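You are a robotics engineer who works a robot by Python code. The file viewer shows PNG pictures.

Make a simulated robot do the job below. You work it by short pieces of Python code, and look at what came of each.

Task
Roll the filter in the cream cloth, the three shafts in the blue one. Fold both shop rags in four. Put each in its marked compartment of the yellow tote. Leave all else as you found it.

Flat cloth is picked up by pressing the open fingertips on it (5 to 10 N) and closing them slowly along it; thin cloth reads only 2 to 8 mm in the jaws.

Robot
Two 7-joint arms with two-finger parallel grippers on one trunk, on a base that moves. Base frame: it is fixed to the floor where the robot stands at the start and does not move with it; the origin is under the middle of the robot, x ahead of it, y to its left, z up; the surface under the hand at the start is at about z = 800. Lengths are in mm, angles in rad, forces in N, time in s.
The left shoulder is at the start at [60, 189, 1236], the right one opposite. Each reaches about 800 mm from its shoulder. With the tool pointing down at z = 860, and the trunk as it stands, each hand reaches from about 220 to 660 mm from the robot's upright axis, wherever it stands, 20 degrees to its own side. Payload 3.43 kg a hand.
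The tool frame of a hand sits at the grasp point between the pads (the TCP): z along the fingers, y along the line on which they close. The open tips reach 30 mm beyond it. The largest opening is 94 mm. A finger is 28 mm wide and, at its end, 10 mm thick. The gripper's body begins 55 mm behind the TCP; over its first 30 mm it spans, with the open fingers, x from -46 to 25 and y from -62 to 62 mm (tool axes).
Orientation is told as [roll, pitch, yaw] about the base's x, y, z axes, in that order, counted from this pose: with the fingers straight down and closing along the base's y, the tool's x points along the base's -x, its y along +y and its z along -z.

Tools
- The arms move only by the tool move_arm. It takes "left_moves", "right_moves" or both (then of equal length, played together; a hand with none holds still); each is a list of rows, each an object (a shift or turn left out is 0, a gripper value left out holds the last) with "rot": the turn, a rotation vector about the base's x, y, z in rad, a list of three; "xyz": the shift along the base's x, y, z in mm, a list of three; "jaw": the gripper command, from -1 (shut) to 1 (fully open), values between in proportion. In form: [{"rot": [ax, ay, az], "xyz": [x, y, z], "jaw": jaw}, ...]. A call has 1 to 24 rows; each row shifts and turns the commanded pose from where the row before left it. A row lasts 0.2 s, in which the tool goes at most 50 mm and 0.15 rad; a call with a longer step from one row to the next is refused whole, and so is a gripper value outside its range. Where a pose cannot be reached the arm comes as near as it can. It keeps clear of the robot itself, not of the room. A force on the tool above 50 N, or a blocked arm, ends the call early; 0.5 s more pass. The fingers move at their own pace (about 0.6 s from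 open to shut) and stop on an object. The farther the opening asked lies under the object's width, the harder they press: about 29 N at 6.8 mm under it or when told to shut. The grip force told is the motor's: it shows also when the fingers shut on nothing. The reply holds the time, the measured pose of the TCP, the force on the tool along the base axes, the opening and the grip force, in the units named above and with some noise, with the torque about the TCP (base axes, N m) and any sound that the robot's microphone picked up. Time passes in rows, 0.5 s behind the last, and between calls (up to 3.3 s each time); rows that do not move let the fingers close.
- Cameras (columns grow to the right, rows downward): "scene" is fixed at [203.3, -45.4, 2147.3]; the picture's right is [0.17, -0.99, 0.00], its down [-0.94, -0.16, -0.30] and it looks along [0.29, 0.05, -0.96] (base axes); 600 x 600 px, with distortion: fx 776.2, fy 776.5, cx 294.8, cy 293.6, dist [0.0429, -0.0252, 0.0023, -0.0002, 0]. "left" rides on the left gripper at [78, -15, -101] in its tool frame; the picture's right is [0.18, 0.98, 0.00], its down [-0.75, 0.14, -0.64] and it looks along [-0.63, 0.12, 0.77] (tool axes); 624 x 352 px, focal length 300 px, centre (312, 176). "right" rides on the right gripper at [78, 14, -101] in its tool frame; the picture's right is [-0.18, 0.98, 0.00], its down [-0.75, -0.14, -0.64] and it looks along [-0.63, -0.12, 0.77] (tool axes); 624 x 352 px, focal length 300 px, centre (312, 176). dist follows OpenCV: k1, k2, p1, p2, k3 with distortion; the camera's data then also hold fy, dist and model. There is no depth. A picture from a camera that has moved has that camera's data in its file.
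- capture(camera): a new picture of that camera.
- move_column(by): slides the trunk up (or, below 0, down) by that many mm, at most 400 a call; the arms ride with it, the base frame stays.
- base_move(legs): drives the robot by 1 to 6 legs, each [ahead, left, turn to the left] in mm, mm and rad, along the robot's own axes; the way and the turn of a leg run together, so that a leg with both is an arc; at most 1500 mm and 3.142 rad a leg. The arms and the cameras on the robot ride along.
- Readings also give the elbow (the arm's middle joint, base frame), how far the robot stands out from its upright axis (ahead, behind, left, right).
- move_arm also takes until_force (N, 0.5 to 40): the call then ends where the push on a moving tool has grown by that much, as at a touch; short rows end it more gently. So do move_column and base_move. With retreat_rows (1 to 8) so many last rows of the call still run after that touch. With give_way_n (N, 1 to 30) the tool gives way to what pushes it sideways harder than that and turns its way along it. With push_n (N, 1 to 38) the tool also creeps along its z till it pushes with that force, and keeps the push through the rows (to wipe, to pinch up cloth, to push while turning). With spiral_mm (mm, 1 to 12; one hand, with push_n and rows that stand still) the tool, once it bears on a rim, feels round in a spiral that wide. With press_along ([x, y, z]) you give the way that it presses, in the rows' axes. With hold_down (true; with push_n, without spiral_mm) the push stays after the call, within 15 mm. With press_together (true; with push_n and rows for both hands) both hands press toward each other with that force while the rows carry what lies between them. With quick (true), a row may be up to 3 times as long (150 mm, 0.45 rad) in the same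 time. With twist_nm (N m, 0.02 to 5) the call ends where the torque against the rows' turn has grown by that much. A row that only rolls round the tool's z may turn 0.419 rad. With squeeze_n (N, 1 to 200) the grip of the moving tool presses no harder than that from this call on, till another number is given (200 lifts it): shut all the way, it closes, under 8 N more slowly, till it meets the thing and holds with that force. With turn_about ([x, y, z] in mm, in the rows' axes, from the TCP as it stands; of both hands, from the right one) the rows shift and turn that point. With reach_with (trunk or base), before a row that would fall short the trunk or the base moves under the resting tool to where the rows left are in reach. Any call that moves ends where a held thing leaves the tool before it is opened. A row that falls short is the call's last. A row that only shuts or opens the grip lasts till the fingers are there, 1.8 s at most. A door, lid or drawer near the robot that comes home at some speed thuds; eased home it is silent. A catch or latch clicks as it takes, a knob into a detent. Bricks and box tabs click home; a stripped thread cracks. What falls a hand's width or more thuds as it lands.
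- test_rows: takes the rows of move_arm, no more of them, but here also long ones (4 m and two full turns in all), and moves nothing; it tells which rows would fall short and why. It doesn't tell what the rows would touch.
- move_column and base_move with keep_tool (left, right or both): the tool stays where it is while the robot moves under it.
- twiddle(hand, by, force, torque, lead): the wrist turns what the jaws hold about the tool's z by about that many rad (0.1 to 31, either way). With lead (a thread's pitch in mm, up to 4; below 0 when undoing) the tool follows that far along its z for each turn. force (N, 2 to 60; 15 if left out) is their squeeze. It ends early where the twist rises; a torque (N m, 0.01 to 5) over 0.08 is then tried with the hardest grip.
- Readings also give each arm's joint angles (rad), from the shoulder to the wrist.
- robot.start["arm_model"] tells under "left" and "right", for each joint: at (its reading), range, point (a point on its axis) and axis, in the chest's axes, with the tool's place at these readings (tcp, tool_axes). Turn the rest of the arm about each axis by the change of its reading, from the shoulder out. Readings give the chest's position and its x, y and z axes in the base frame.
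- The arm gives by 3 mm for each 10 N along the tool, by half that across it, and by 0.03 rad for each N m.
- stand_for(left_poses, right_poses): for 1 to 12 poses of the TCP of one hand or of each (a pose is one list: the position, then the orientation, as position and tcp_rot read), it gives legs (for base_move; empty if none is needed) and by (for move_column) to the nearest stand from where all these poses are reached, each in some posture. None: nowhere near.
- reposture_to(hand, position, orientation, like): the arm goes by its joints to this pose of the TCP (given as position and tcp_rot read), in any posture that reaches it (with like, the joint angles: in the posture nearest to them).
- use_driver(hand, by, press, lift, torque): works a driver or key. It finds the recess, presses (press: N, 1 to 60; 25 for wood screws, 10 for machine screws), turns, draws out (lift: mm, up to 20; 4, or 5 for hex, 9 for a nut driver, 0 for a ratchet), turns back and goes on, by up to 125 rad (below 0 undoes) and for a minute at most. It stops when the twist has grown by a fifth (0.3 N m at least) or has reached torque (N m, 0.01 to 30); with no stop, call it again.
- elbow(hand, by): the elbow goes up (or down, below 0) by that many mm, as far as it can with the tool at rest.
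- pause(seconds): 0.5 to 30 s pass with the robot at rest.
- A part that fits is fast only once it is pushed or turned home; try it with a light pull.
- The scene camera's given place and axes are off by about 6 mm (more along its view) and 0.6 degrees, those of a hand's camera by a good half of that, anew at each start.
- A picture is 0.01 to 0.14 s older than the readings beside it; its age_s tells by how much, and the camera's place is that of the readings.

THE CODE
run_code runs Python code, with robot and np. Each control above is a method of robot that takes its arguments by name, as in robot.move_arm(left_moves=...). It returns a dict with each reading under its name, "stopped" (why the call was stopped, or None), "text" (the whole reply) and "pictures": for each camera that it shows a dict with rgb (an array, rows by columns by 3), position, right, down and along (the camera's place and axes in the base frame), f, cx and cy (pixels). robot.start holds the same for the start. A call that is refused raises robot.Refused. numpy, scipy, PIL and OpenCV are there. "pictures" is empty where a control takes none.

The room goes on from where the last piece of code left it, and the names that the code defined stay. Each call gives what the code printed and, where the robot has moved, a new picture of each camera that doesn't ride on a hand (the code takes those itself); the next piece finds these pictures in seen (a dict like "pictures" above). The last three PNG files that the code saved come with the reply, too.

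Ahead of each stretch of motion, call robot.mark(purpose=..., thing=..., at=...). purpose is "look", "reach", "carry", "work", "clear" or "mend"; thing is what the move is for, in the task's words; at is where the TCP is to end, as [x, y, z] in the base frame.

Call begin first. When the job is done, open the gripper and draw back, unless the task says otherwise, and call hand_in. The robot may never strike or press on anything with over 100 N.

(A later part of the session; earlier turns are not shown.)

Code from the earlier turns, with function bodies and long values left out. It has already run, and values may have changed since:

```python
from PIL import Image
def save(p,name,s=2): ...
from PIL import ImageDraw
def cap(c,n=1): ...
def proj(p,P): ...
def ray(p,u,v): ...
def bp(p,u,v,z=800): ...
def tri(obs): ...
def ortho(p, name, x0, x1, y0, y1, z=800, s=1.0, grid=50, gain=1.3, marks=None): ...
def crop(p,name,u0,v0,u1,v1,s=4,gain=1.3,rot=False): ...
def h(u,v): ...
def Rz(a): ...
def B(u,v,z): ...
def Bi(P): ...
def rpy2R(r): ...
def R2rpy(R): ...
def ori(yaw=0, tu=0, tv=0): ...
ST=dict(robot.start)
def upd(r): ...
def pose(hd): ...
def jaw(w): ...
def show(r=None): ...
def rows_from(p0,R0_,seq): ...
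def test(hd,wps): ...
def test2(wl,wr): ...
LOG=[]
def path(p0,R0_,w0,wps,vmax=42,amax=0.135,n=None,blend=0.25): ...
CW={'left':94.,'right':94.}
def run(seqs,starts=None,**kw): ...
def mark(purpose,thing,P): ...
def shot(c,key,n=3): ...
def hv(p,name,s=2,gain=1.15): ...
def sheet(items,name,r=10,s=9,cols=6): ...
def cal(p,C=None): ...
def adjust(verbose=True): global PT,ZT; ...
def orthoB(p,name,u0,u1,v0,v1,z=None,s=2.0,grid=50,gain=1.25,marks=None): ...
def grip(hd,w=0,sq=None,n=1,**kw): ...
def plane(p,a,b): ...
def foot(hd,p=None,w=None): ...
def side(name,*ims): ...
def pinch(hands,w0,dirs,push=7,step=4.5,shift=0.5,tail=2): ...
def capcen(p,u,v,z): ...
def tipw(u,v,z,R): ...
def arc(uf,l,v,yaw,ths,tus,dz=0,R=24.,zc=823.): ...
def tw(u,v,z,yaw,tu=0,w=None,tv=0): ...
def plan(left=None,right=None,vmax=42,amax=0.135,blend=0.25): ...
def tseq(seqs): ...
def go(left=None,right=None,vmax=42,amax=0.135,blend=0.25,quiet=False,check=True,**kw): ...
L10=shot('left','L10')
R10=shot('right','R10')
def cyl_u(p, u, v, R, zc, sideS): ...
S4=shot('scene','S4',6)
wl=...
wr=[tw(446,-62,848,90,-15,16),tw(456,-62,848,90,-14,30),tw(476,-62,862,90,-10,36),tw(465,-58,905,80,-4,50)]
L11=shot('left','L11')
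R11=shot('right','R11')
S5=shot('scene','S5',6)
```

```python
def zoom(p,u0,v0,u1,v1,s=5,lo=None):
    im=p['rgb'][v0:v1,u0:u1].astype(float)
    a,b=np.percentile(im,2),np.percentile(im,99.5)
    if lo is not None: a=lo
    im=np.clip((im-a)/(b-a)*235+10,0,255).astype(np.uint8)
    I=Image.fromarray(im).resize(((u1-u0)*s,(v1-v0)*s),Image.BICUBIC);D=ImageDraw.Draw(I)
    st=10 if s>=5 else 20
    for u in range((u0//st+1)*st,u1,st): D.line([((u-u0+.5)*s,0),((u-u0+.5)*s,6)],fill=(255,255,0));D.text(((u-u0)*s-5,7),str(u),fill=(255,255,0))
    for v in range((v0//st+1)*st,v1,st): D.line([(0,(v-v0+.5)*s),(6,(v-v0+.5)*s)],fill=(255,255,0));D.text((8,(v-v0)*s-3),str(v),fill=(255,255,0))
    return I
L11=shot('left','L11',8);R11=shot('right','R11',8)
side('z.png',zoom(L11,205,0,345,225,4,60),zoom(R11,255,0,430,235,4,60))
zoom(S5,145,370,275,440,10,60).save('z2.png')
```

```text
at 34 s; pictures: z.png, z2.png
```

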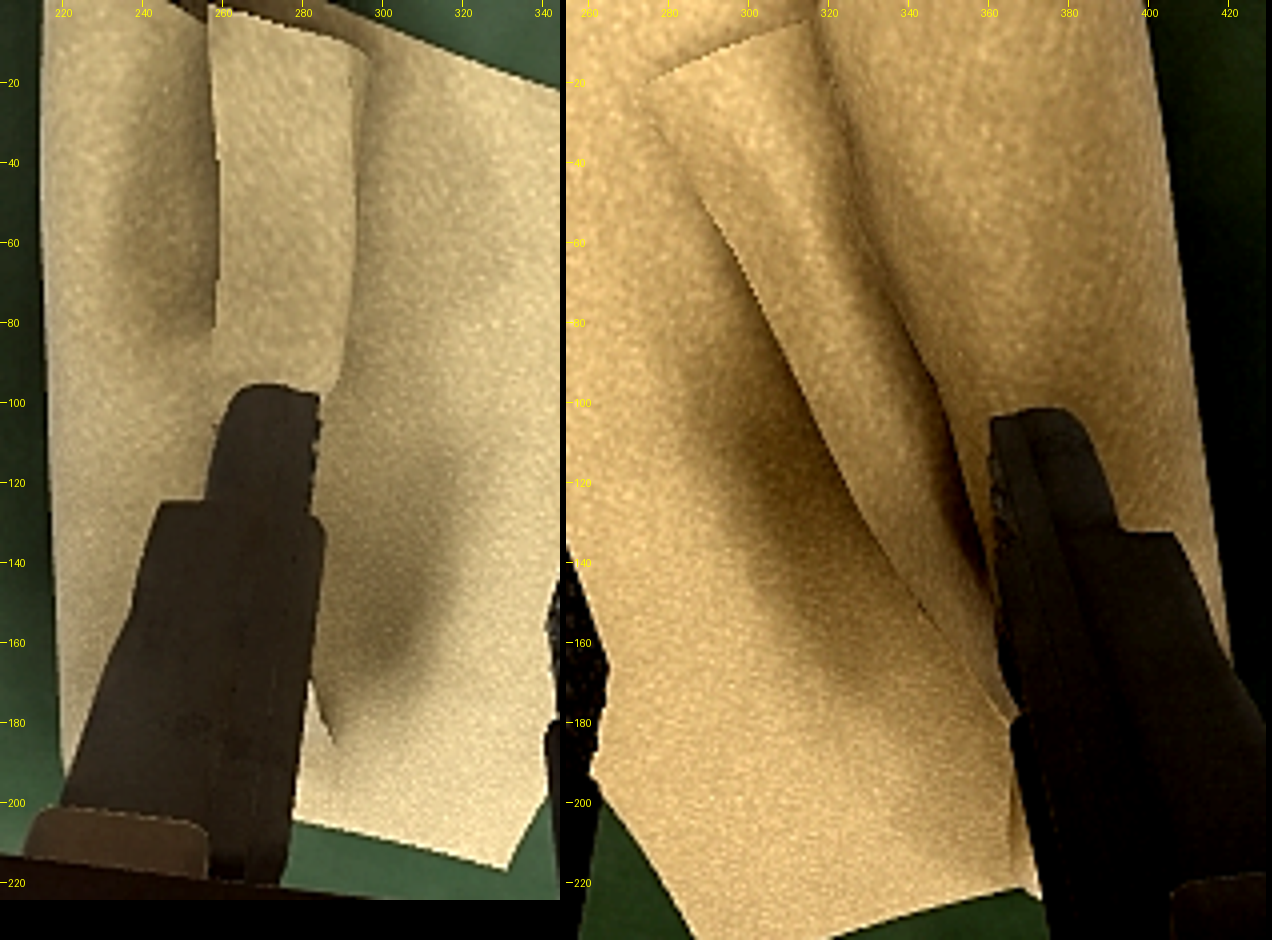

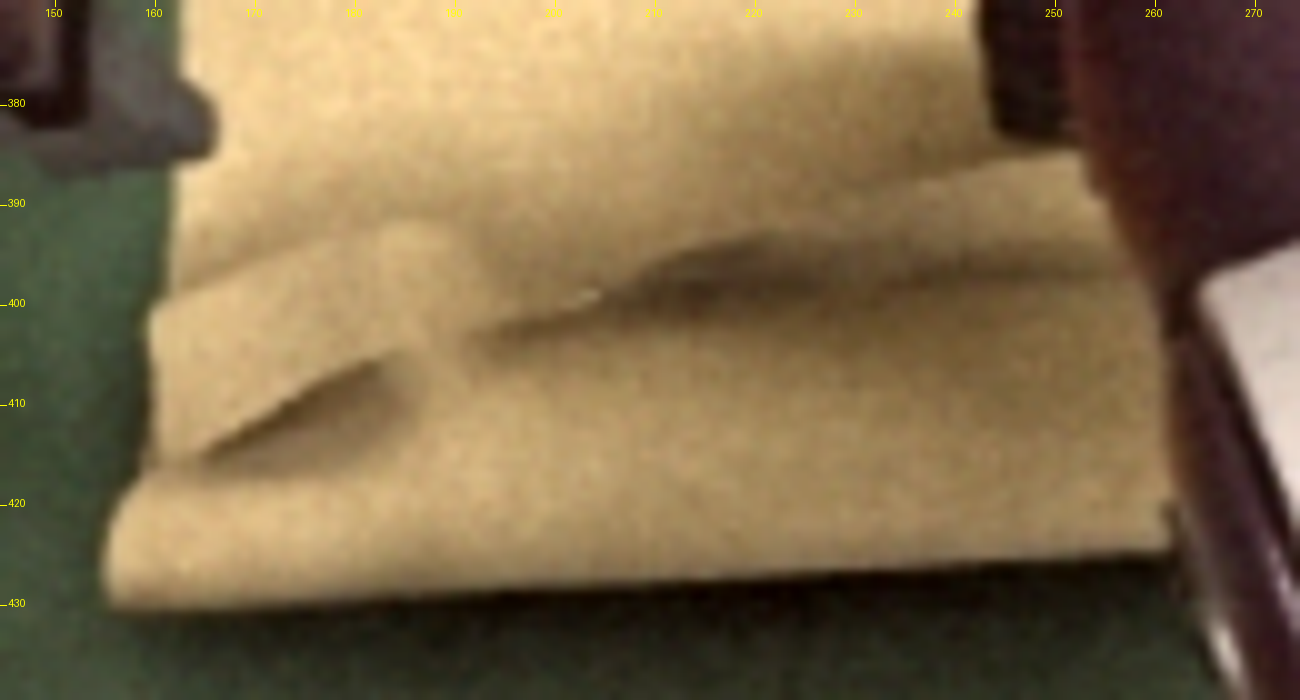

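```python
print(cyl_u(R11,835,300,24.5,824.5,1),cyl_u(R11,805,50,24.5,824.5,1),cyl_u(L11,439,350,24.5,823,1))
PL=B(450,235,950)
mark('clear','cream cloth',PL)
r=upd(robot.reposture_to(hand='left',position=[float(a) for a in PL],orientation=[float(a) for a in R2rpy(ori(-90))],like=[-0.4,0.7,0.4,1.7,0,0.3,-0.9]));show(r)
print(ST['left_joint angles'])
def stroke(uc,zc,R,ph0,ph1,v,yaw=0,a=14,flat=0,step=8.):
    """tip path for finger-rolling a roll forward (+u). returns list of (u,z) of the tip centre and the advance"""
    pts=[];p0=np.radians(ph0);p1=np.radians(ph1)
    for ph in np.linspace(p0,0,12): pts.append((uc+R*(ph-p0)+R*np.sin(ph)-a,zc+R*np.cos(ph)))
    u1=uc-R*p0+2*a
    for ph in np.linspace(0,p1,12): pts.append((u1+R*ph+R*np.sin(ph)+a,zc+R*np.cos(ph)))
    pts=np.array(pts);s=np.r_[0,np.cumsum(np.linalg.norm(np.diff(pts,axis=0),axis=1))]
    n=int(np.ceil(s[-1]/step));ss=np.linspace(0,s[-1],n+1)
    return np.c_[np.interp(ss,s,pts[:,0]),np.interp(ss,s,pts[:,1])],u1+R*p1-uc
pts,adv=stroke(419,824.5,24.5,-25,45,11);print(pts.round(1),adv)
w=[tw(420,0,880,20,0,66),tw(pts[0,0],11,pts[0,1]+12,0,0,70),tw(pts[0,0],11,pts[0,1]+3,0,0,70)]
mark('reach','filter roll',w[-1][0])
go(right=w,vmax=25)
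L12=shot('left','L12');hv(L12,'L12.png');R12=shot('right','R12');hv(R12,'R12.png')
```

```text
(np.float64(421.9), np.float64(33.0)) (np.float64(417.7), np.float64(-68.0)) (np.float64(408.8), np.float64(-45.0))
t 36.5 stopped None
  left uvz [450.4 234.8 950. ] rpy [  0.1   0.1 -89.8] F [-0.1 -0.3 -0.1] w 33.0 g 0.0
  right uvz [467.1 -58.1 934.7] rpy [ 4.1  0.9 80.1] F [0.3 0.1 0. ] w 51.2 g 0.0
[0.417, 0.906, -0.072, 2.117, -0.01, 0.183, -1.74]
[[394.6 846.7]
 [402.2 848.1]
 [409.8 848.8]
 [417.4 849. ]
 [425.1 849. ]
 [432.7 849. ]
 [440.4 849. ]
 [448.  849. ]
 [455.7 849. ]
 [463.3 849. ]
 [471.  849. ]
 [478.6 848.8]
 [486.2 847.9]
 [493.7 846.5]
 [501.1 844.4]
 [508.3 841.8]] 57.93239667170275
t 39.3 stopped None
  left uvz [450.5 234.8 950. ] rpy [  0.1   0.1 -89.8] F [-0.1 -0.3 -0.2] w 33.0 g 0.1
  right uvz [394.7  10.9 879.3] rpy [ 0.2  0.  -0.2] F [0.7 0.3 0.4] w 70.2 g 0.0
  > right joints allow a turn about the tool's z of: [2.443, -3.491]
at 39 s; pictures: scene, L12.png, R12.png
```

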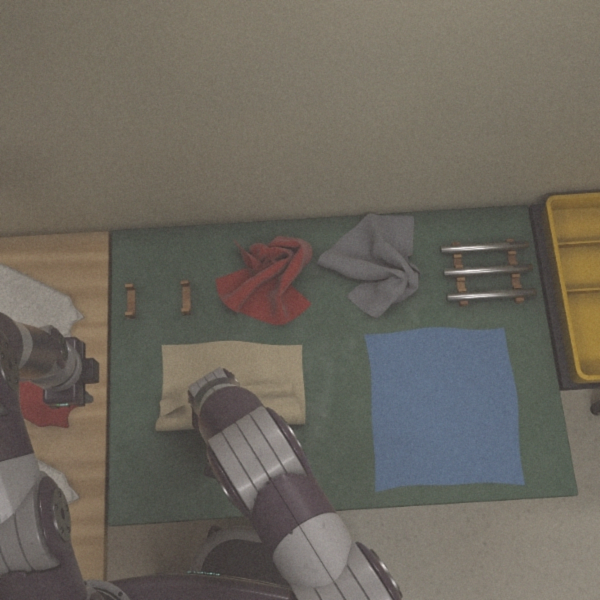

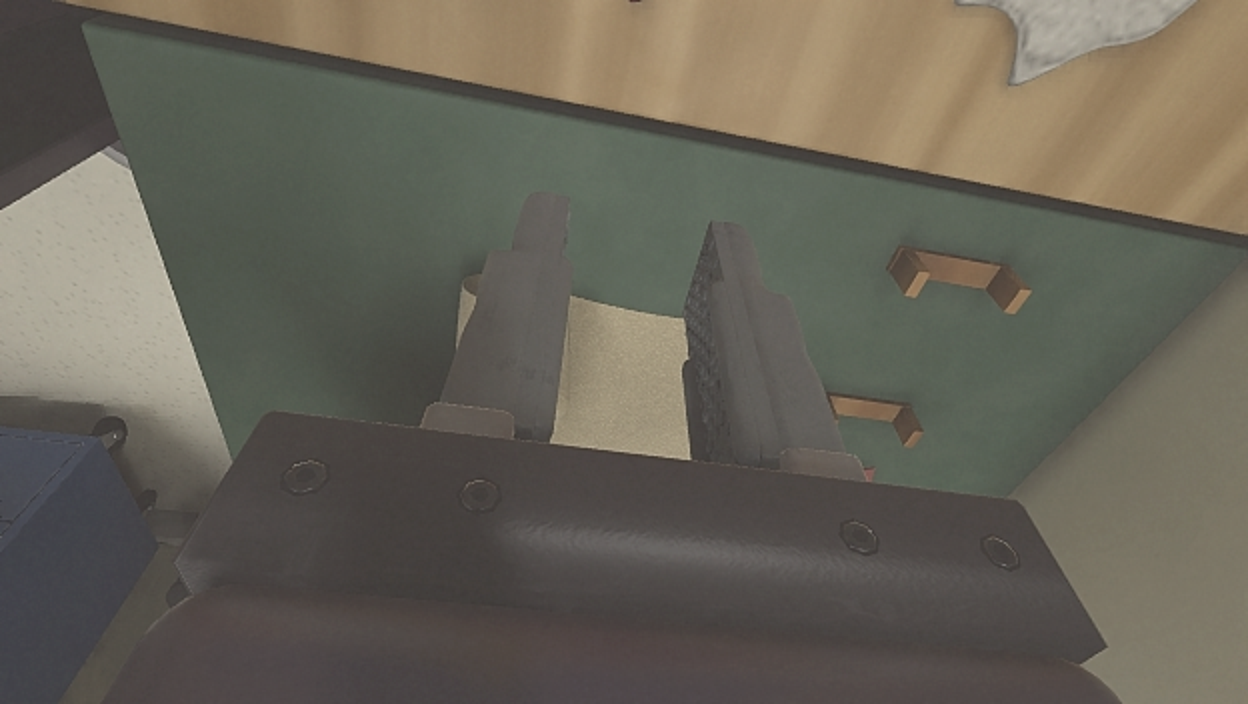

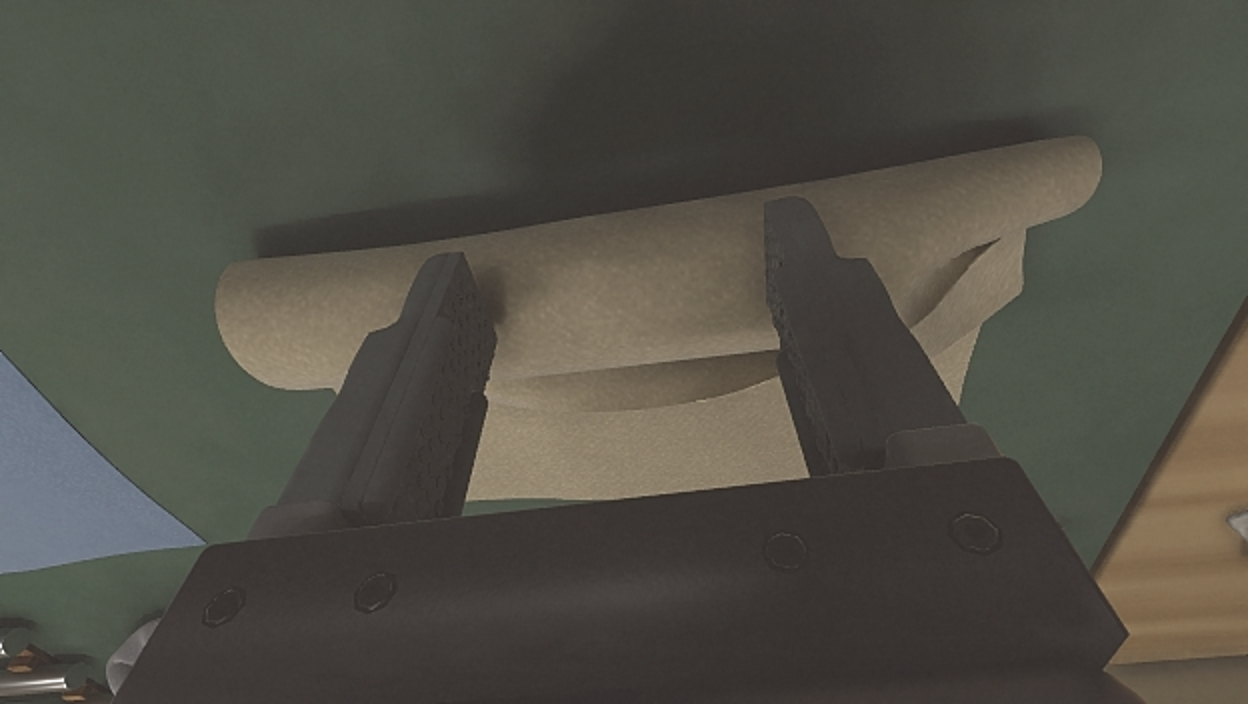

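```python
def cyl2(p,a,b,zb=801):
    q=cal(p);c=Bi(q['position'])[[0,2]];ds=[Bi(ray(q,*h(*x)))[[0,2]] for x in(a,b)];ds=[d/np.linalg.norm(d) for d in ds]
    m=ds[0]+ds[1];m/=np.linalg.norm(m);sh=np.sin(np.arccos(ds[0]@ds[1])/2)
    t=(zb-c[1])/(m[1]-sh);return (c+m*t).round(1),round(t*sh,1)
print(cyl2(R12,(600,219),(640,365)),cyl2(R12,(740,194),(760,352)))
def do_stroke(hd,pts,push=4,pre=2,**kw):
    rows=[{'xyz':[0,0,0]}]*pre+[{'xyz':[float(a) for a in B(d[0],0,d[1])]} for d in np.diff(pts,axis=0)]
    r=upd(robot.move_arm(**{hd+'_moves':rows},push_n=push,**kw));show(r);return r
mark('work','filter roll',B(pts[-1,0],11,pts[-1,1]+30))
do_stroke('right',pts[:9])
L13=shot('left','L13');R13=shot('right','R13');hv(R13,'R13.png');zoom(L13,200,120,400,240,5).save('z.png')
```

```text
(array([415.2, 823.5]), np.float64(22.5)) (array([415.2, 824.1]), np.float64(23.1))
t 41.9 stopped None
  left uvz [450.3 235.  950. ] rpy [  0.1   0.1 -89.8] F [-0.  -0.1 -0.2] w 33.0 g 0.1
  right uvz [455.9  11.1 876.4] rpy [ 0.1 -0.2  0.1] F [ 0.6 -0.4  3.1] w 69.4 g 0.0
  > right joints allow a turn about the tool's z of: [2.443, -3.316]
at 43 s; pictures: scene, R13.png, z.png
```

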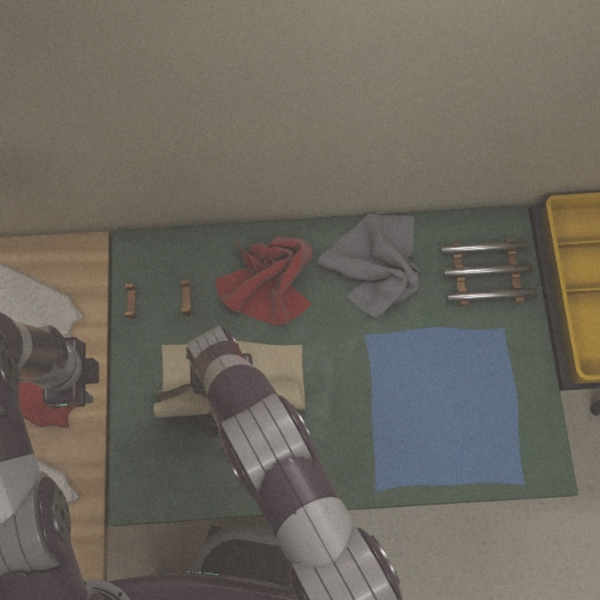

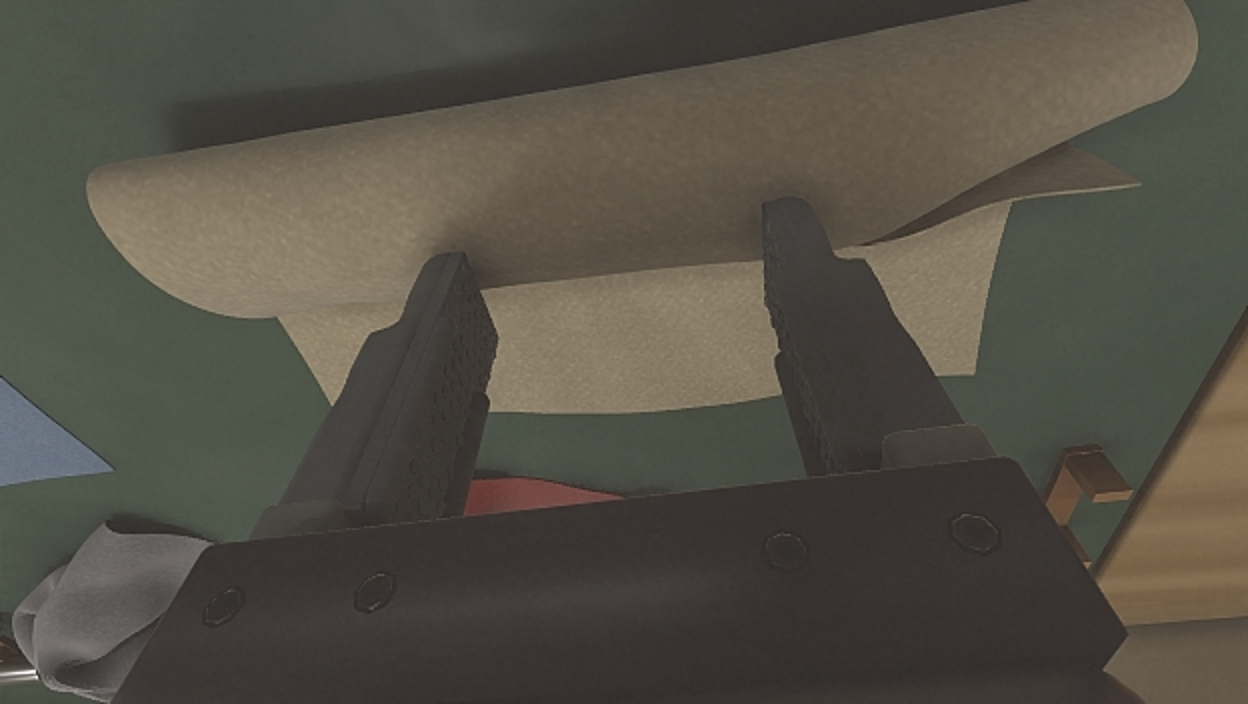

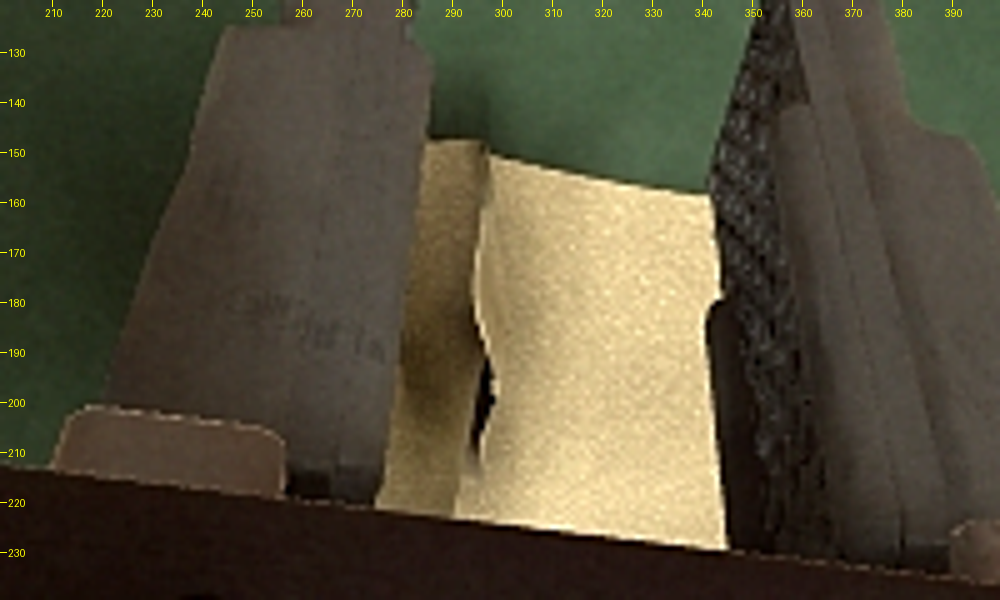

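```python
c,R=cyl2(R13,(600,82),(620,272));print(c,R)
def follow(tip_u,tip_z,uc,R,ph1,a=14,step=8.):
    # continue a stroke from the present tip place
    fl=max(0,uc-(tip_u-a));pts=[(tip_u,tip_z)]
    ph0=np.arcsin(max(0,(tip_u-a-uc))/R);u1=uc+fl;zc=tip_z-R*np.cos(ph0)
    for ph in np.linspace(ph0,np.radians(ph1),14): pts.append((u1+R*(ph-ph0)+R*np.sin(ph)+a,zc+R*np.cos(ph)))
    pts=np.array(pts);s=np.r_[0,np.cumsum(np.linalg.norm(np.diff(pts,axis=0),axis=1)+1e-6)]
    n=int(np.ceil(s[-1]/step));ss=np.linspace(0,s[-1],n+1)
    return np.c_[np.interp(ss,s,pts[:,0]),np.interp(ss,s,pts[:,1])]
t=Bi(pose('right')[0]);pts=follow(t[0],t[2]-30,c[0],23.3,48);print(pts.round(1))
do_stroke('right',pts,pre=0)
L13=shot('left','L13');R14=shot('right','R14');hv(R14,'R13.png');zoom(L13,200,120,400,240,5).save('z.png')
```

```text
[439.6 824.4] 23.4
[[455.9 846.4]
 [462.5 845.8]
 [469.1 844.8]
 [475.6 843.3]
 [482.  841.3]
 [488.2 838.8]]
t 45.7 stopped None
  left uvz [450.5 234.9 950.1] rpy [  0.1   0.1 -89.8] F [-0.1 -0.4 -0.1] w 33.0 g 0.1
  right uvz [487.9  10.6 870.3] rpy [ 0.  -0.2 -0. ] F [0.4 0.  1.1] w 69.4 g 0.0
  > right joints allow a turn about the tool's z of: [2.618, -3.316]
at 46 s; pictures: scene, R13.png, z.png
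```

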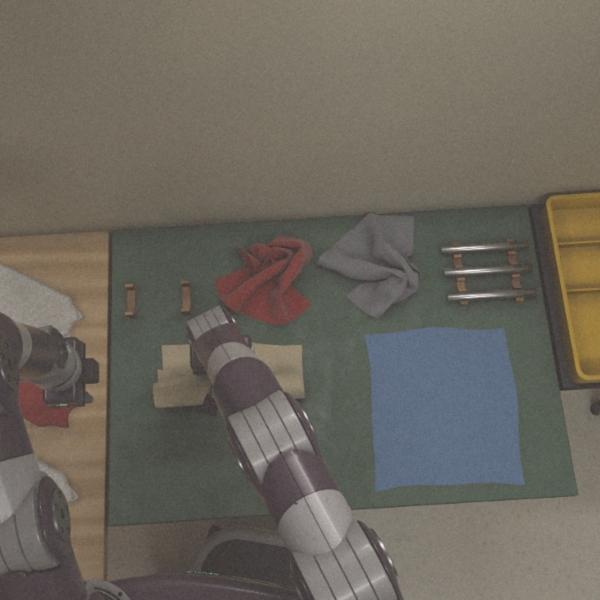

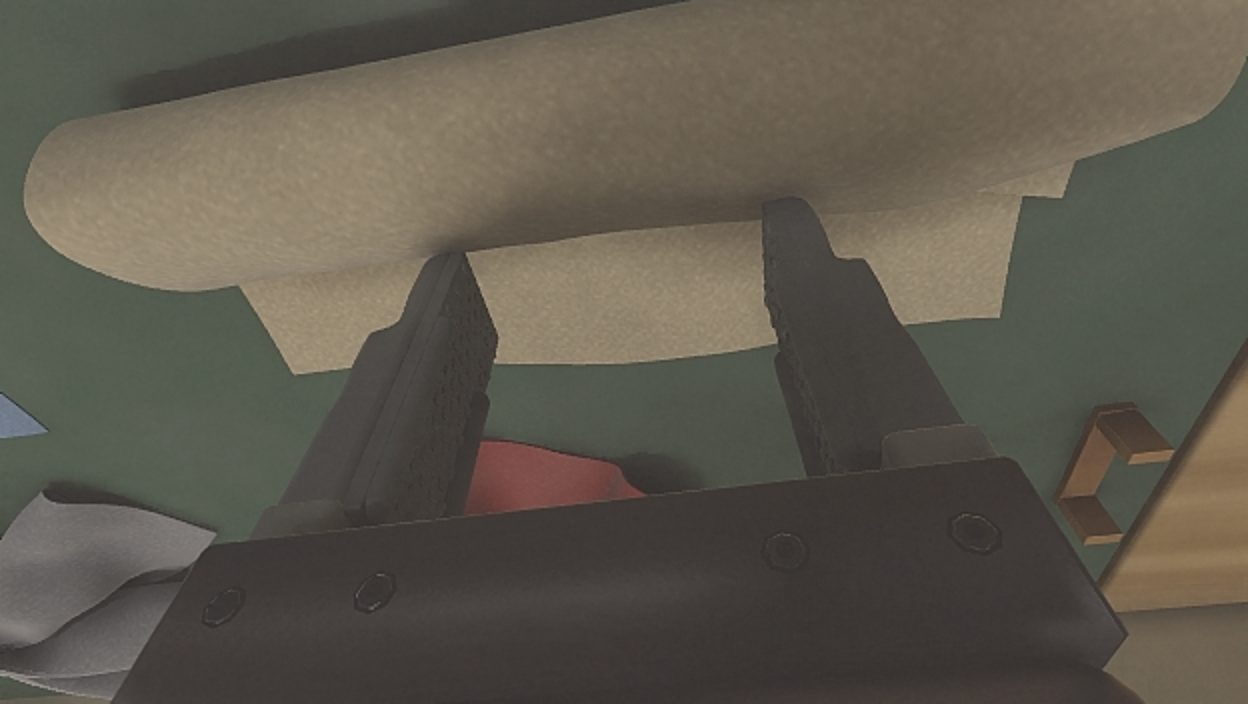

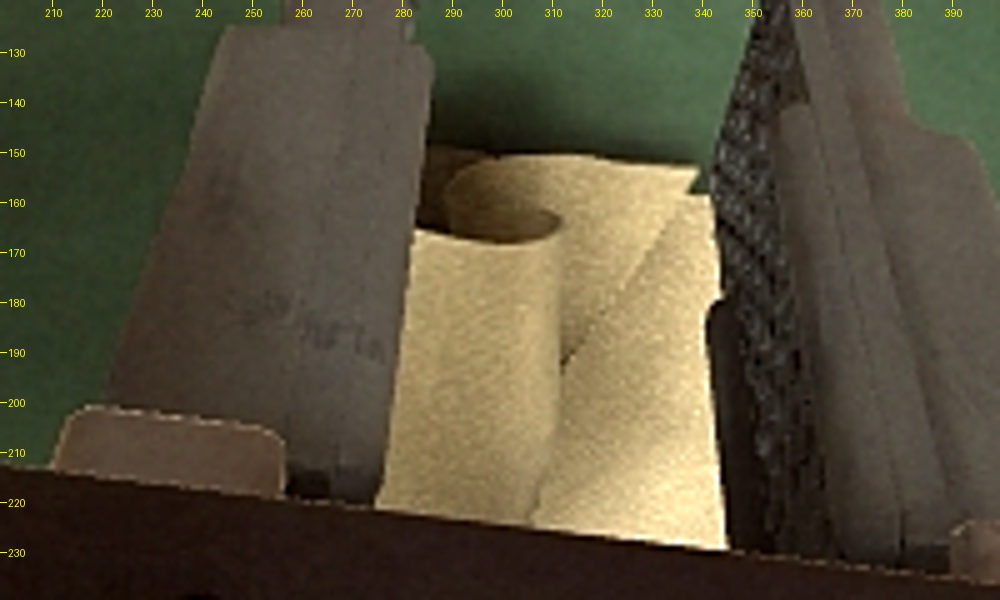

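```python
c,R=cyl2(R14,(600,15),(620,232));print(c,R)
pts,adv=stroke(c[0]-1,824.3,23.6,-30,48,11)
w=[tw(490,11,856,0),tw(pts[0,0]+8,11,860,0),tw(pts[0,0],11,pts[0,1]+5,0)]
mark('work','filter roll',w[-1][0])
go(right=w,vmax=22)
R15=shot('right','R15');hv(R15,'R13.png');L13=shot('left','L13');zoom(L13,200,120,400,240,5).save('z.png')
```

```text
[456.4 824.5] 23.5
t 47.3 stopped None
  left uvz [450.6 234.8 950. ] rpy [  0.1   0.1 -89.8] F [-0.  -0.1 -0.2] w 33.0 g 0.0
  right uvz [430.   10.9 879.2] rpy [0.1 0.2 0.1] F [0.3 0.  0.4] w 69.4 g 0.0
  > right joints allow a turn about the tool's z of: [2.443, -3.491]
at 47 s; pictures: scene, R13.png, z.png
```

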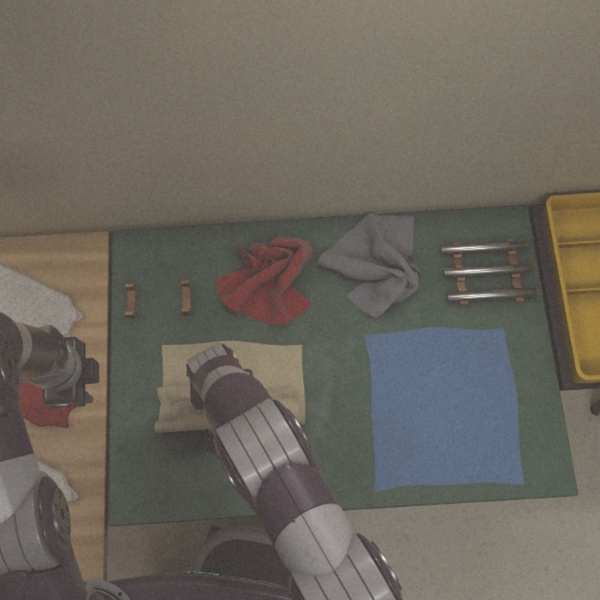

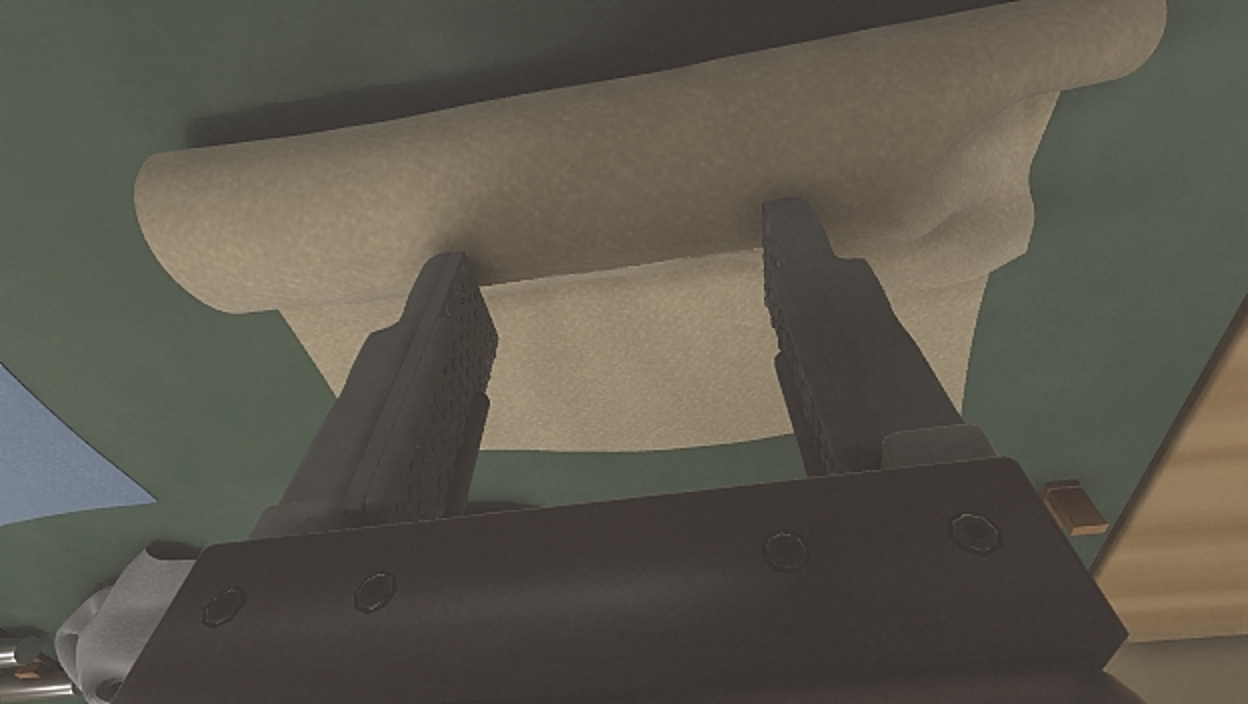

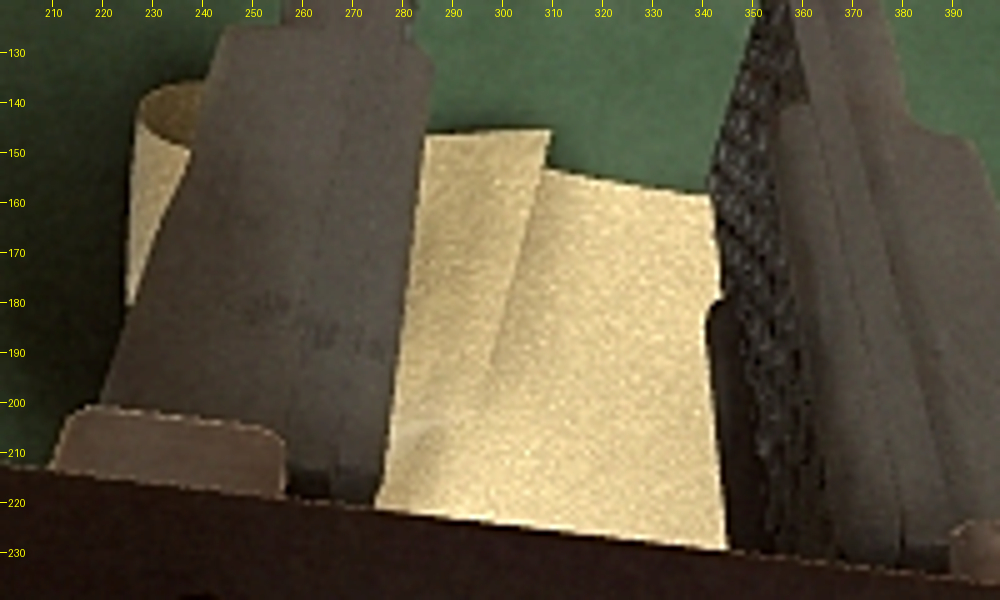

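```python
c,R=cyl2(R15,(600,80),(620,265));print(c,R)
ptsR,adv=stroke(c[0],824.0+1.7,23.4,-40,42,0);print(ptsR[[0,-1]],adv)
wr=[tw(425,0,858,0,0,55,tv=3),tw(ptsR[0,0],-40,860,0,0,4,tv=15),tw(ptsR[0,0],-40,ptsR[0,1]+2.5,0,0,4,tv=15)]
wl=[tw(440,100,895,-25,0,10,tv=-12),tw(436,66,868,0,0,4,tv=-15)]
mark('mend','filter roll',wr[-1][0])
go(left=wl,right=wr,vmax=25)
print(ST['left_joint angles'],ST['right_joint angles'])
R16=shot('right','R16');hv(R16,'R13.png');L16=shot('left','L16');hv(L16,'L13.png')
```

```text
[413.8 824.2] 23.2
[[384.75876993 843.62543997]
 [504.94703388 843.08958892]] 61.489377687267165
t 50.5 stopped None
  left uvz [435.5  73.9 897.5] rpy [-15.   -0.1   0. ] F [-1.  -0.4  0.4] w 3.9 g 0.0
  right uvz [383.9 -47.9 875.2] rpy [14.8 -0.1 -0. ] F [ 0.5  0.2 -0.1] w 4.2 g 0.1
  > left joints allow a turn about the tool's z of: [2.618, -4.538]
  > right joints allow a turn about the tool's z of: [4.014, -2.793]
[0.105, 0.929, 0.223, 1.944, 1.545, 0.258, -1.408] [-0.494, 0.768, 0.754, 1.337, 0.881, 0.325, -0.586]
at 51 s; pictures: scene, R13.png, L13.png
```

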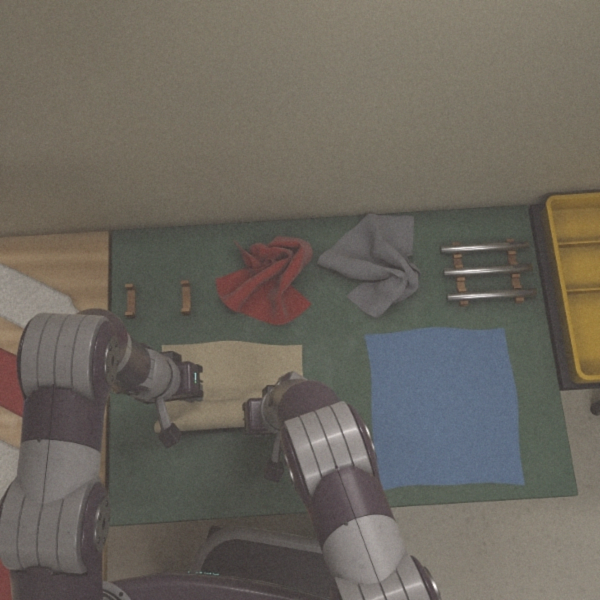

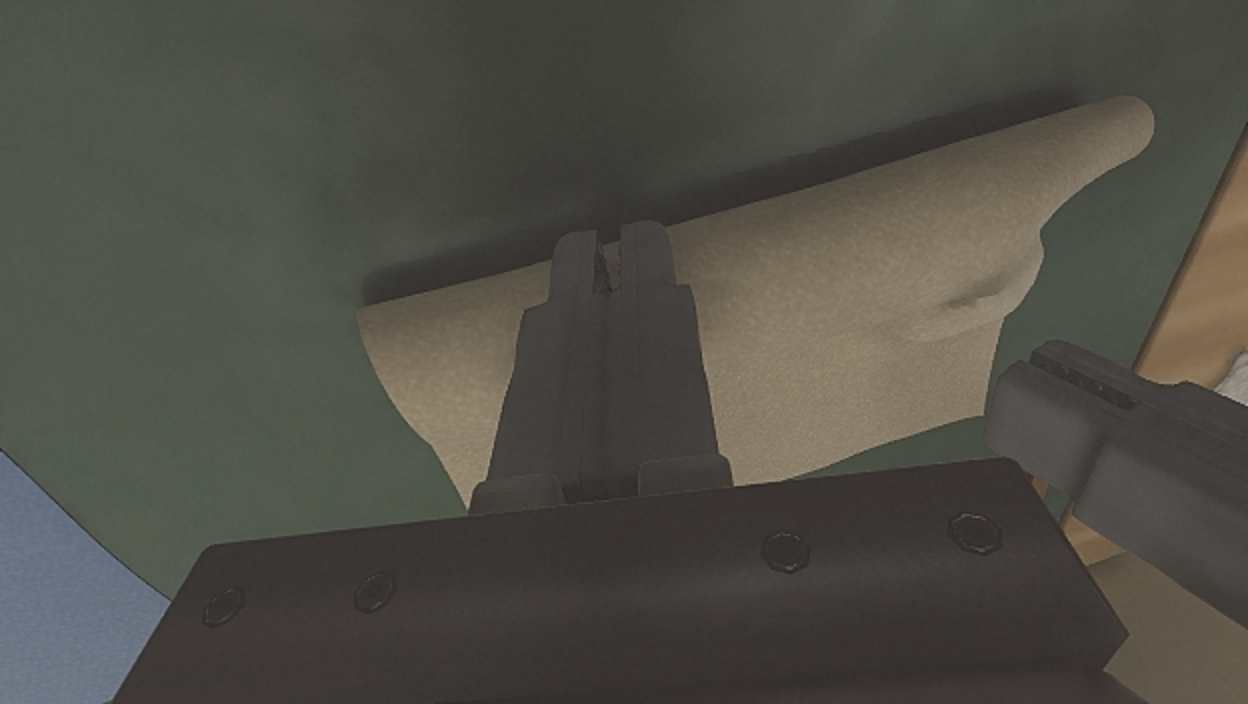

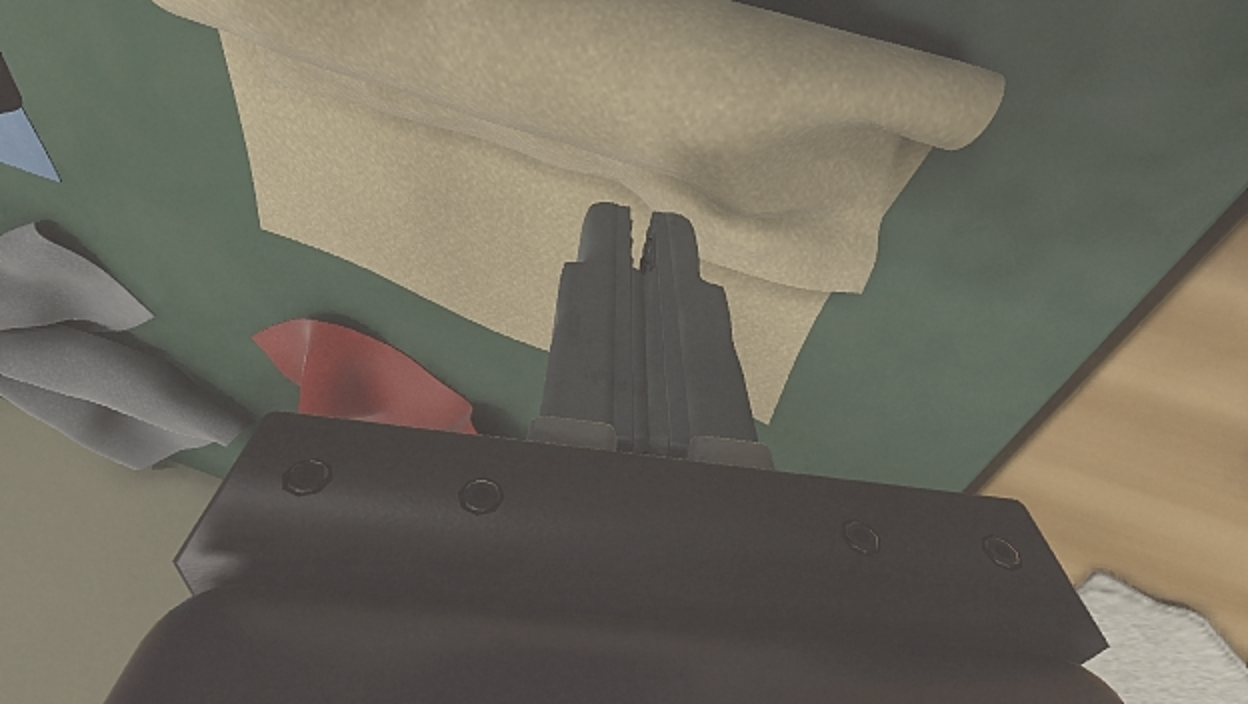

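```python
mark('work','filter roll',tw(ptsR[-1,0],-40,ptsR[-1,1],0,tv=15)[0])
do_stroke('right',ptsR,push=4,pre=4)
R17=shot('right','R17');hv(R17,'R13.png');L17=shot('left','L17');hv(L17,'L13.png')
```

```text
t 54.9 stopped None
  left uvz [436.1  74.  897.5] rpy [-15.   -0.2  -0. ] F [-1.  -0.3  0.3] w 3.9 g 0.0
  right uvz [504.5 -40.6 850.1] rpy [14.7  0.  -0. ] F [0.3 0.2 0.1] w 4.2 g 0.0
  > right joints allow a turn about the tool's z of: [3.142, -2.967]
at 55 s; pictures: scene, R13.png, L13.png
```

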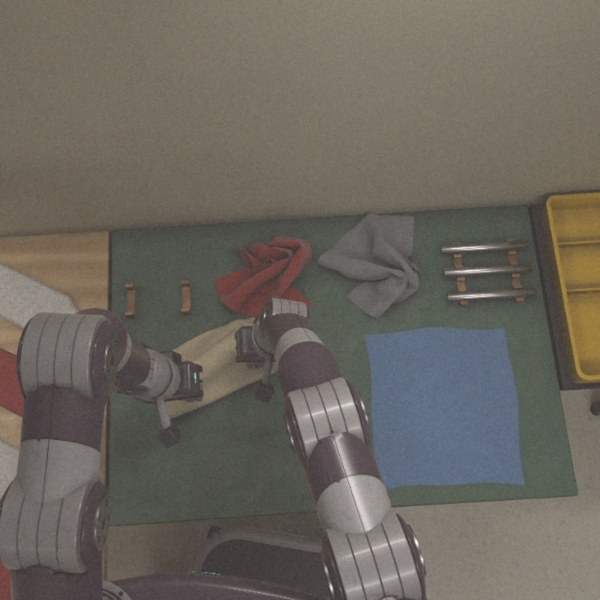

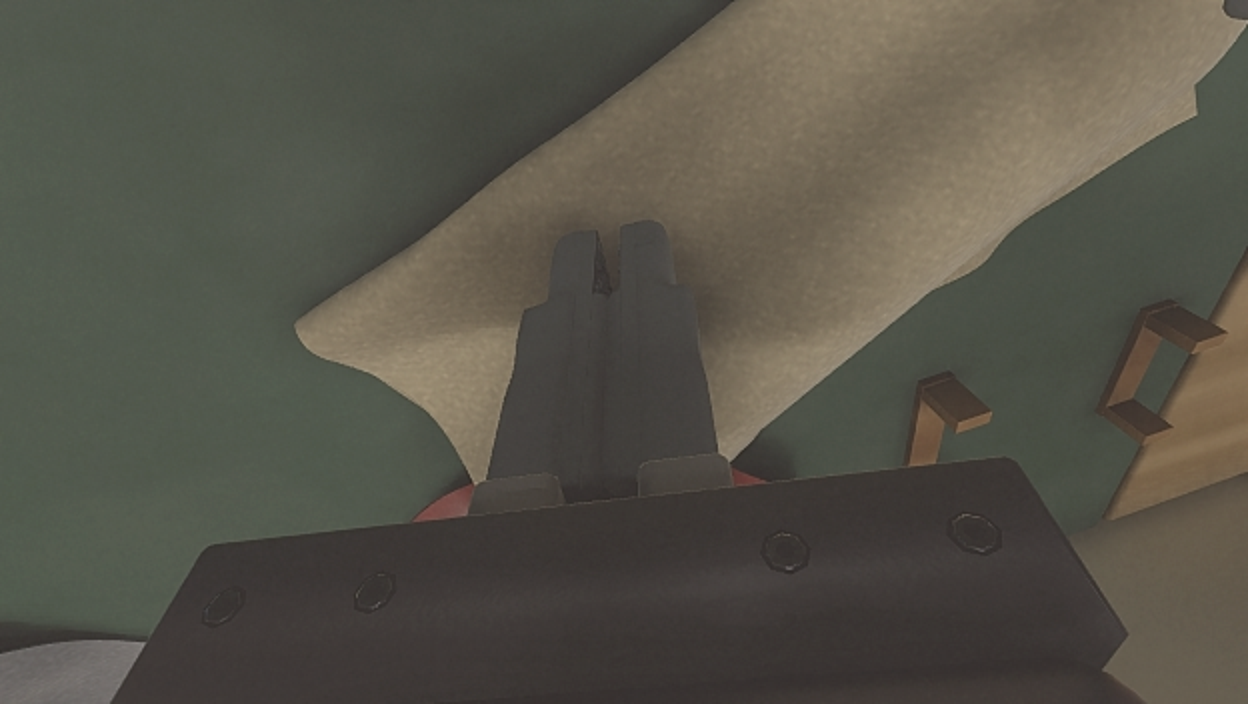

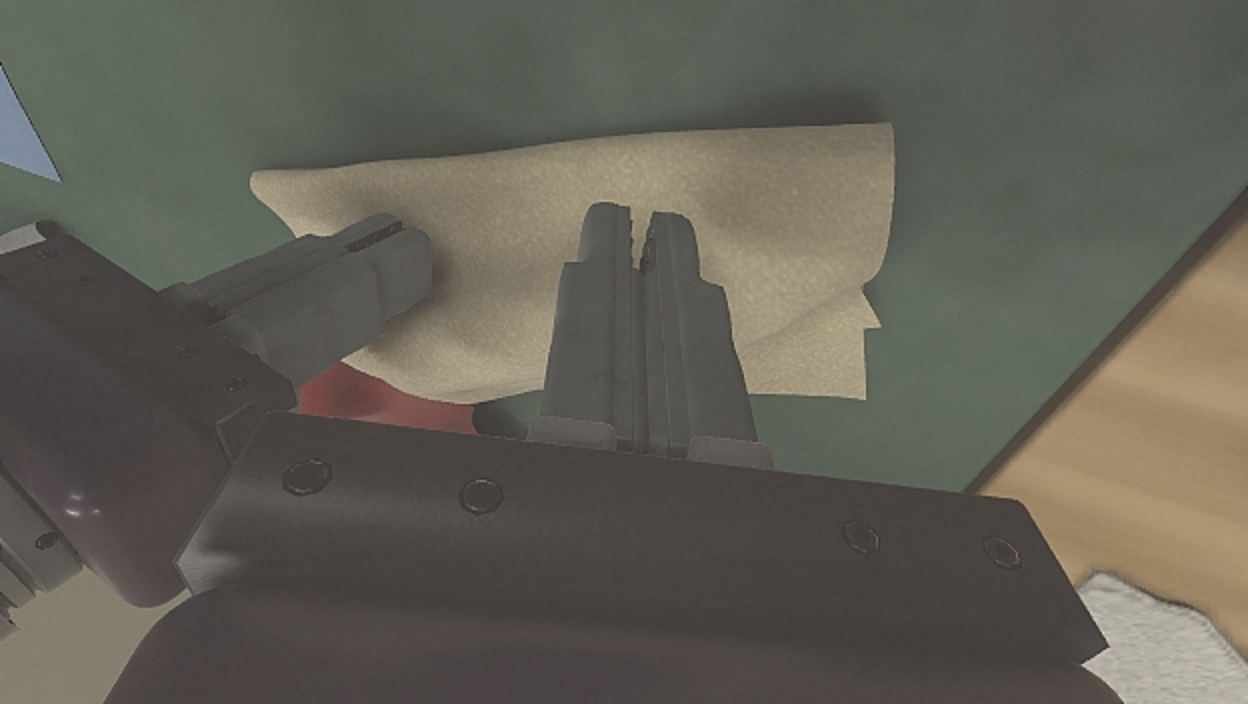

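```python
S6=shot('scene','S6',8);L17=shot('left','L17',6);R17=shot('right','R17',6)
a=orthoB(S6,None,350,650,-200,200,z=815,s=3,grid=25)
a.save('o.png')
b=orthoB(L17,None,350,650,-200,200,z=815,s=3,grid=25);b.save('oL.png')
print(LOG[-1][:300]);print(ST['text'])
```

```text
time_s: 50.5
left_position: [406.4, 173.2, 897.5]
left_tcp_rot: [-0.262, -0.002, 0.235]
left_force: [-0.9, -0.6, 0.4]
left_moment: [0.08, -0.09, 0.03]
left_width: 3.9
left_finger_force: 0.0
left_joint angles: [0.105, 0.929, 0.223, 1.944, 1.545, 0.258, -1.408]
left_elbow: [345.0, 219.1, 1365.1]
right
time_s: 54.9
left_position: [406.9, 173.4, 897.5]
left_tcp_rot: [-0.262, -0.004, 0.234]
left_force: [-0.9, -0.5, 0.3]
left_moment: [0.06, -0.1, 0.03]
left_width: 3.9
left_finger_force: 0.0
left_joint angles: [0.105, 0.927, 0.223, 1.944, 1.546, 0.258, -1.412]
left_elbow: [345.1, 218.9, 1366.1]
right_position: [500.1, 77.9, 850.1]
right_tcp_rot: [0.257, 0.0, 0.234]
right_force: [0.2, 0.3, 0.1]
right_moment: [-0.02, 0.05, 0.01]
right_width: 4.2
right_finger_force: 0.0
right_joint angles: [-0.447, 1.278, 0.3, 0.932, 0.438, 0.621, -0.145]
right_elbow: [340.0, -55.0, 1247.9]
right joints allow a turn about the tool's z of: [3.142, -2.967]
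trunk travel left (down, up): [-809.0, 181.0]
robot x, y, heading: [0.7, -4.1, -0.002]
stands out: [560.0, 230.0, 270.0, 280.0]
chest position: [3.2, 1.0, 1236.9]
chest axes: [[1.0, 0.0, -0.0025], [0.0, 1.0, -0.0008], [0.0025, 0.0008, 1.0]]
at 55 s; pictures: o.png, oL.png
```

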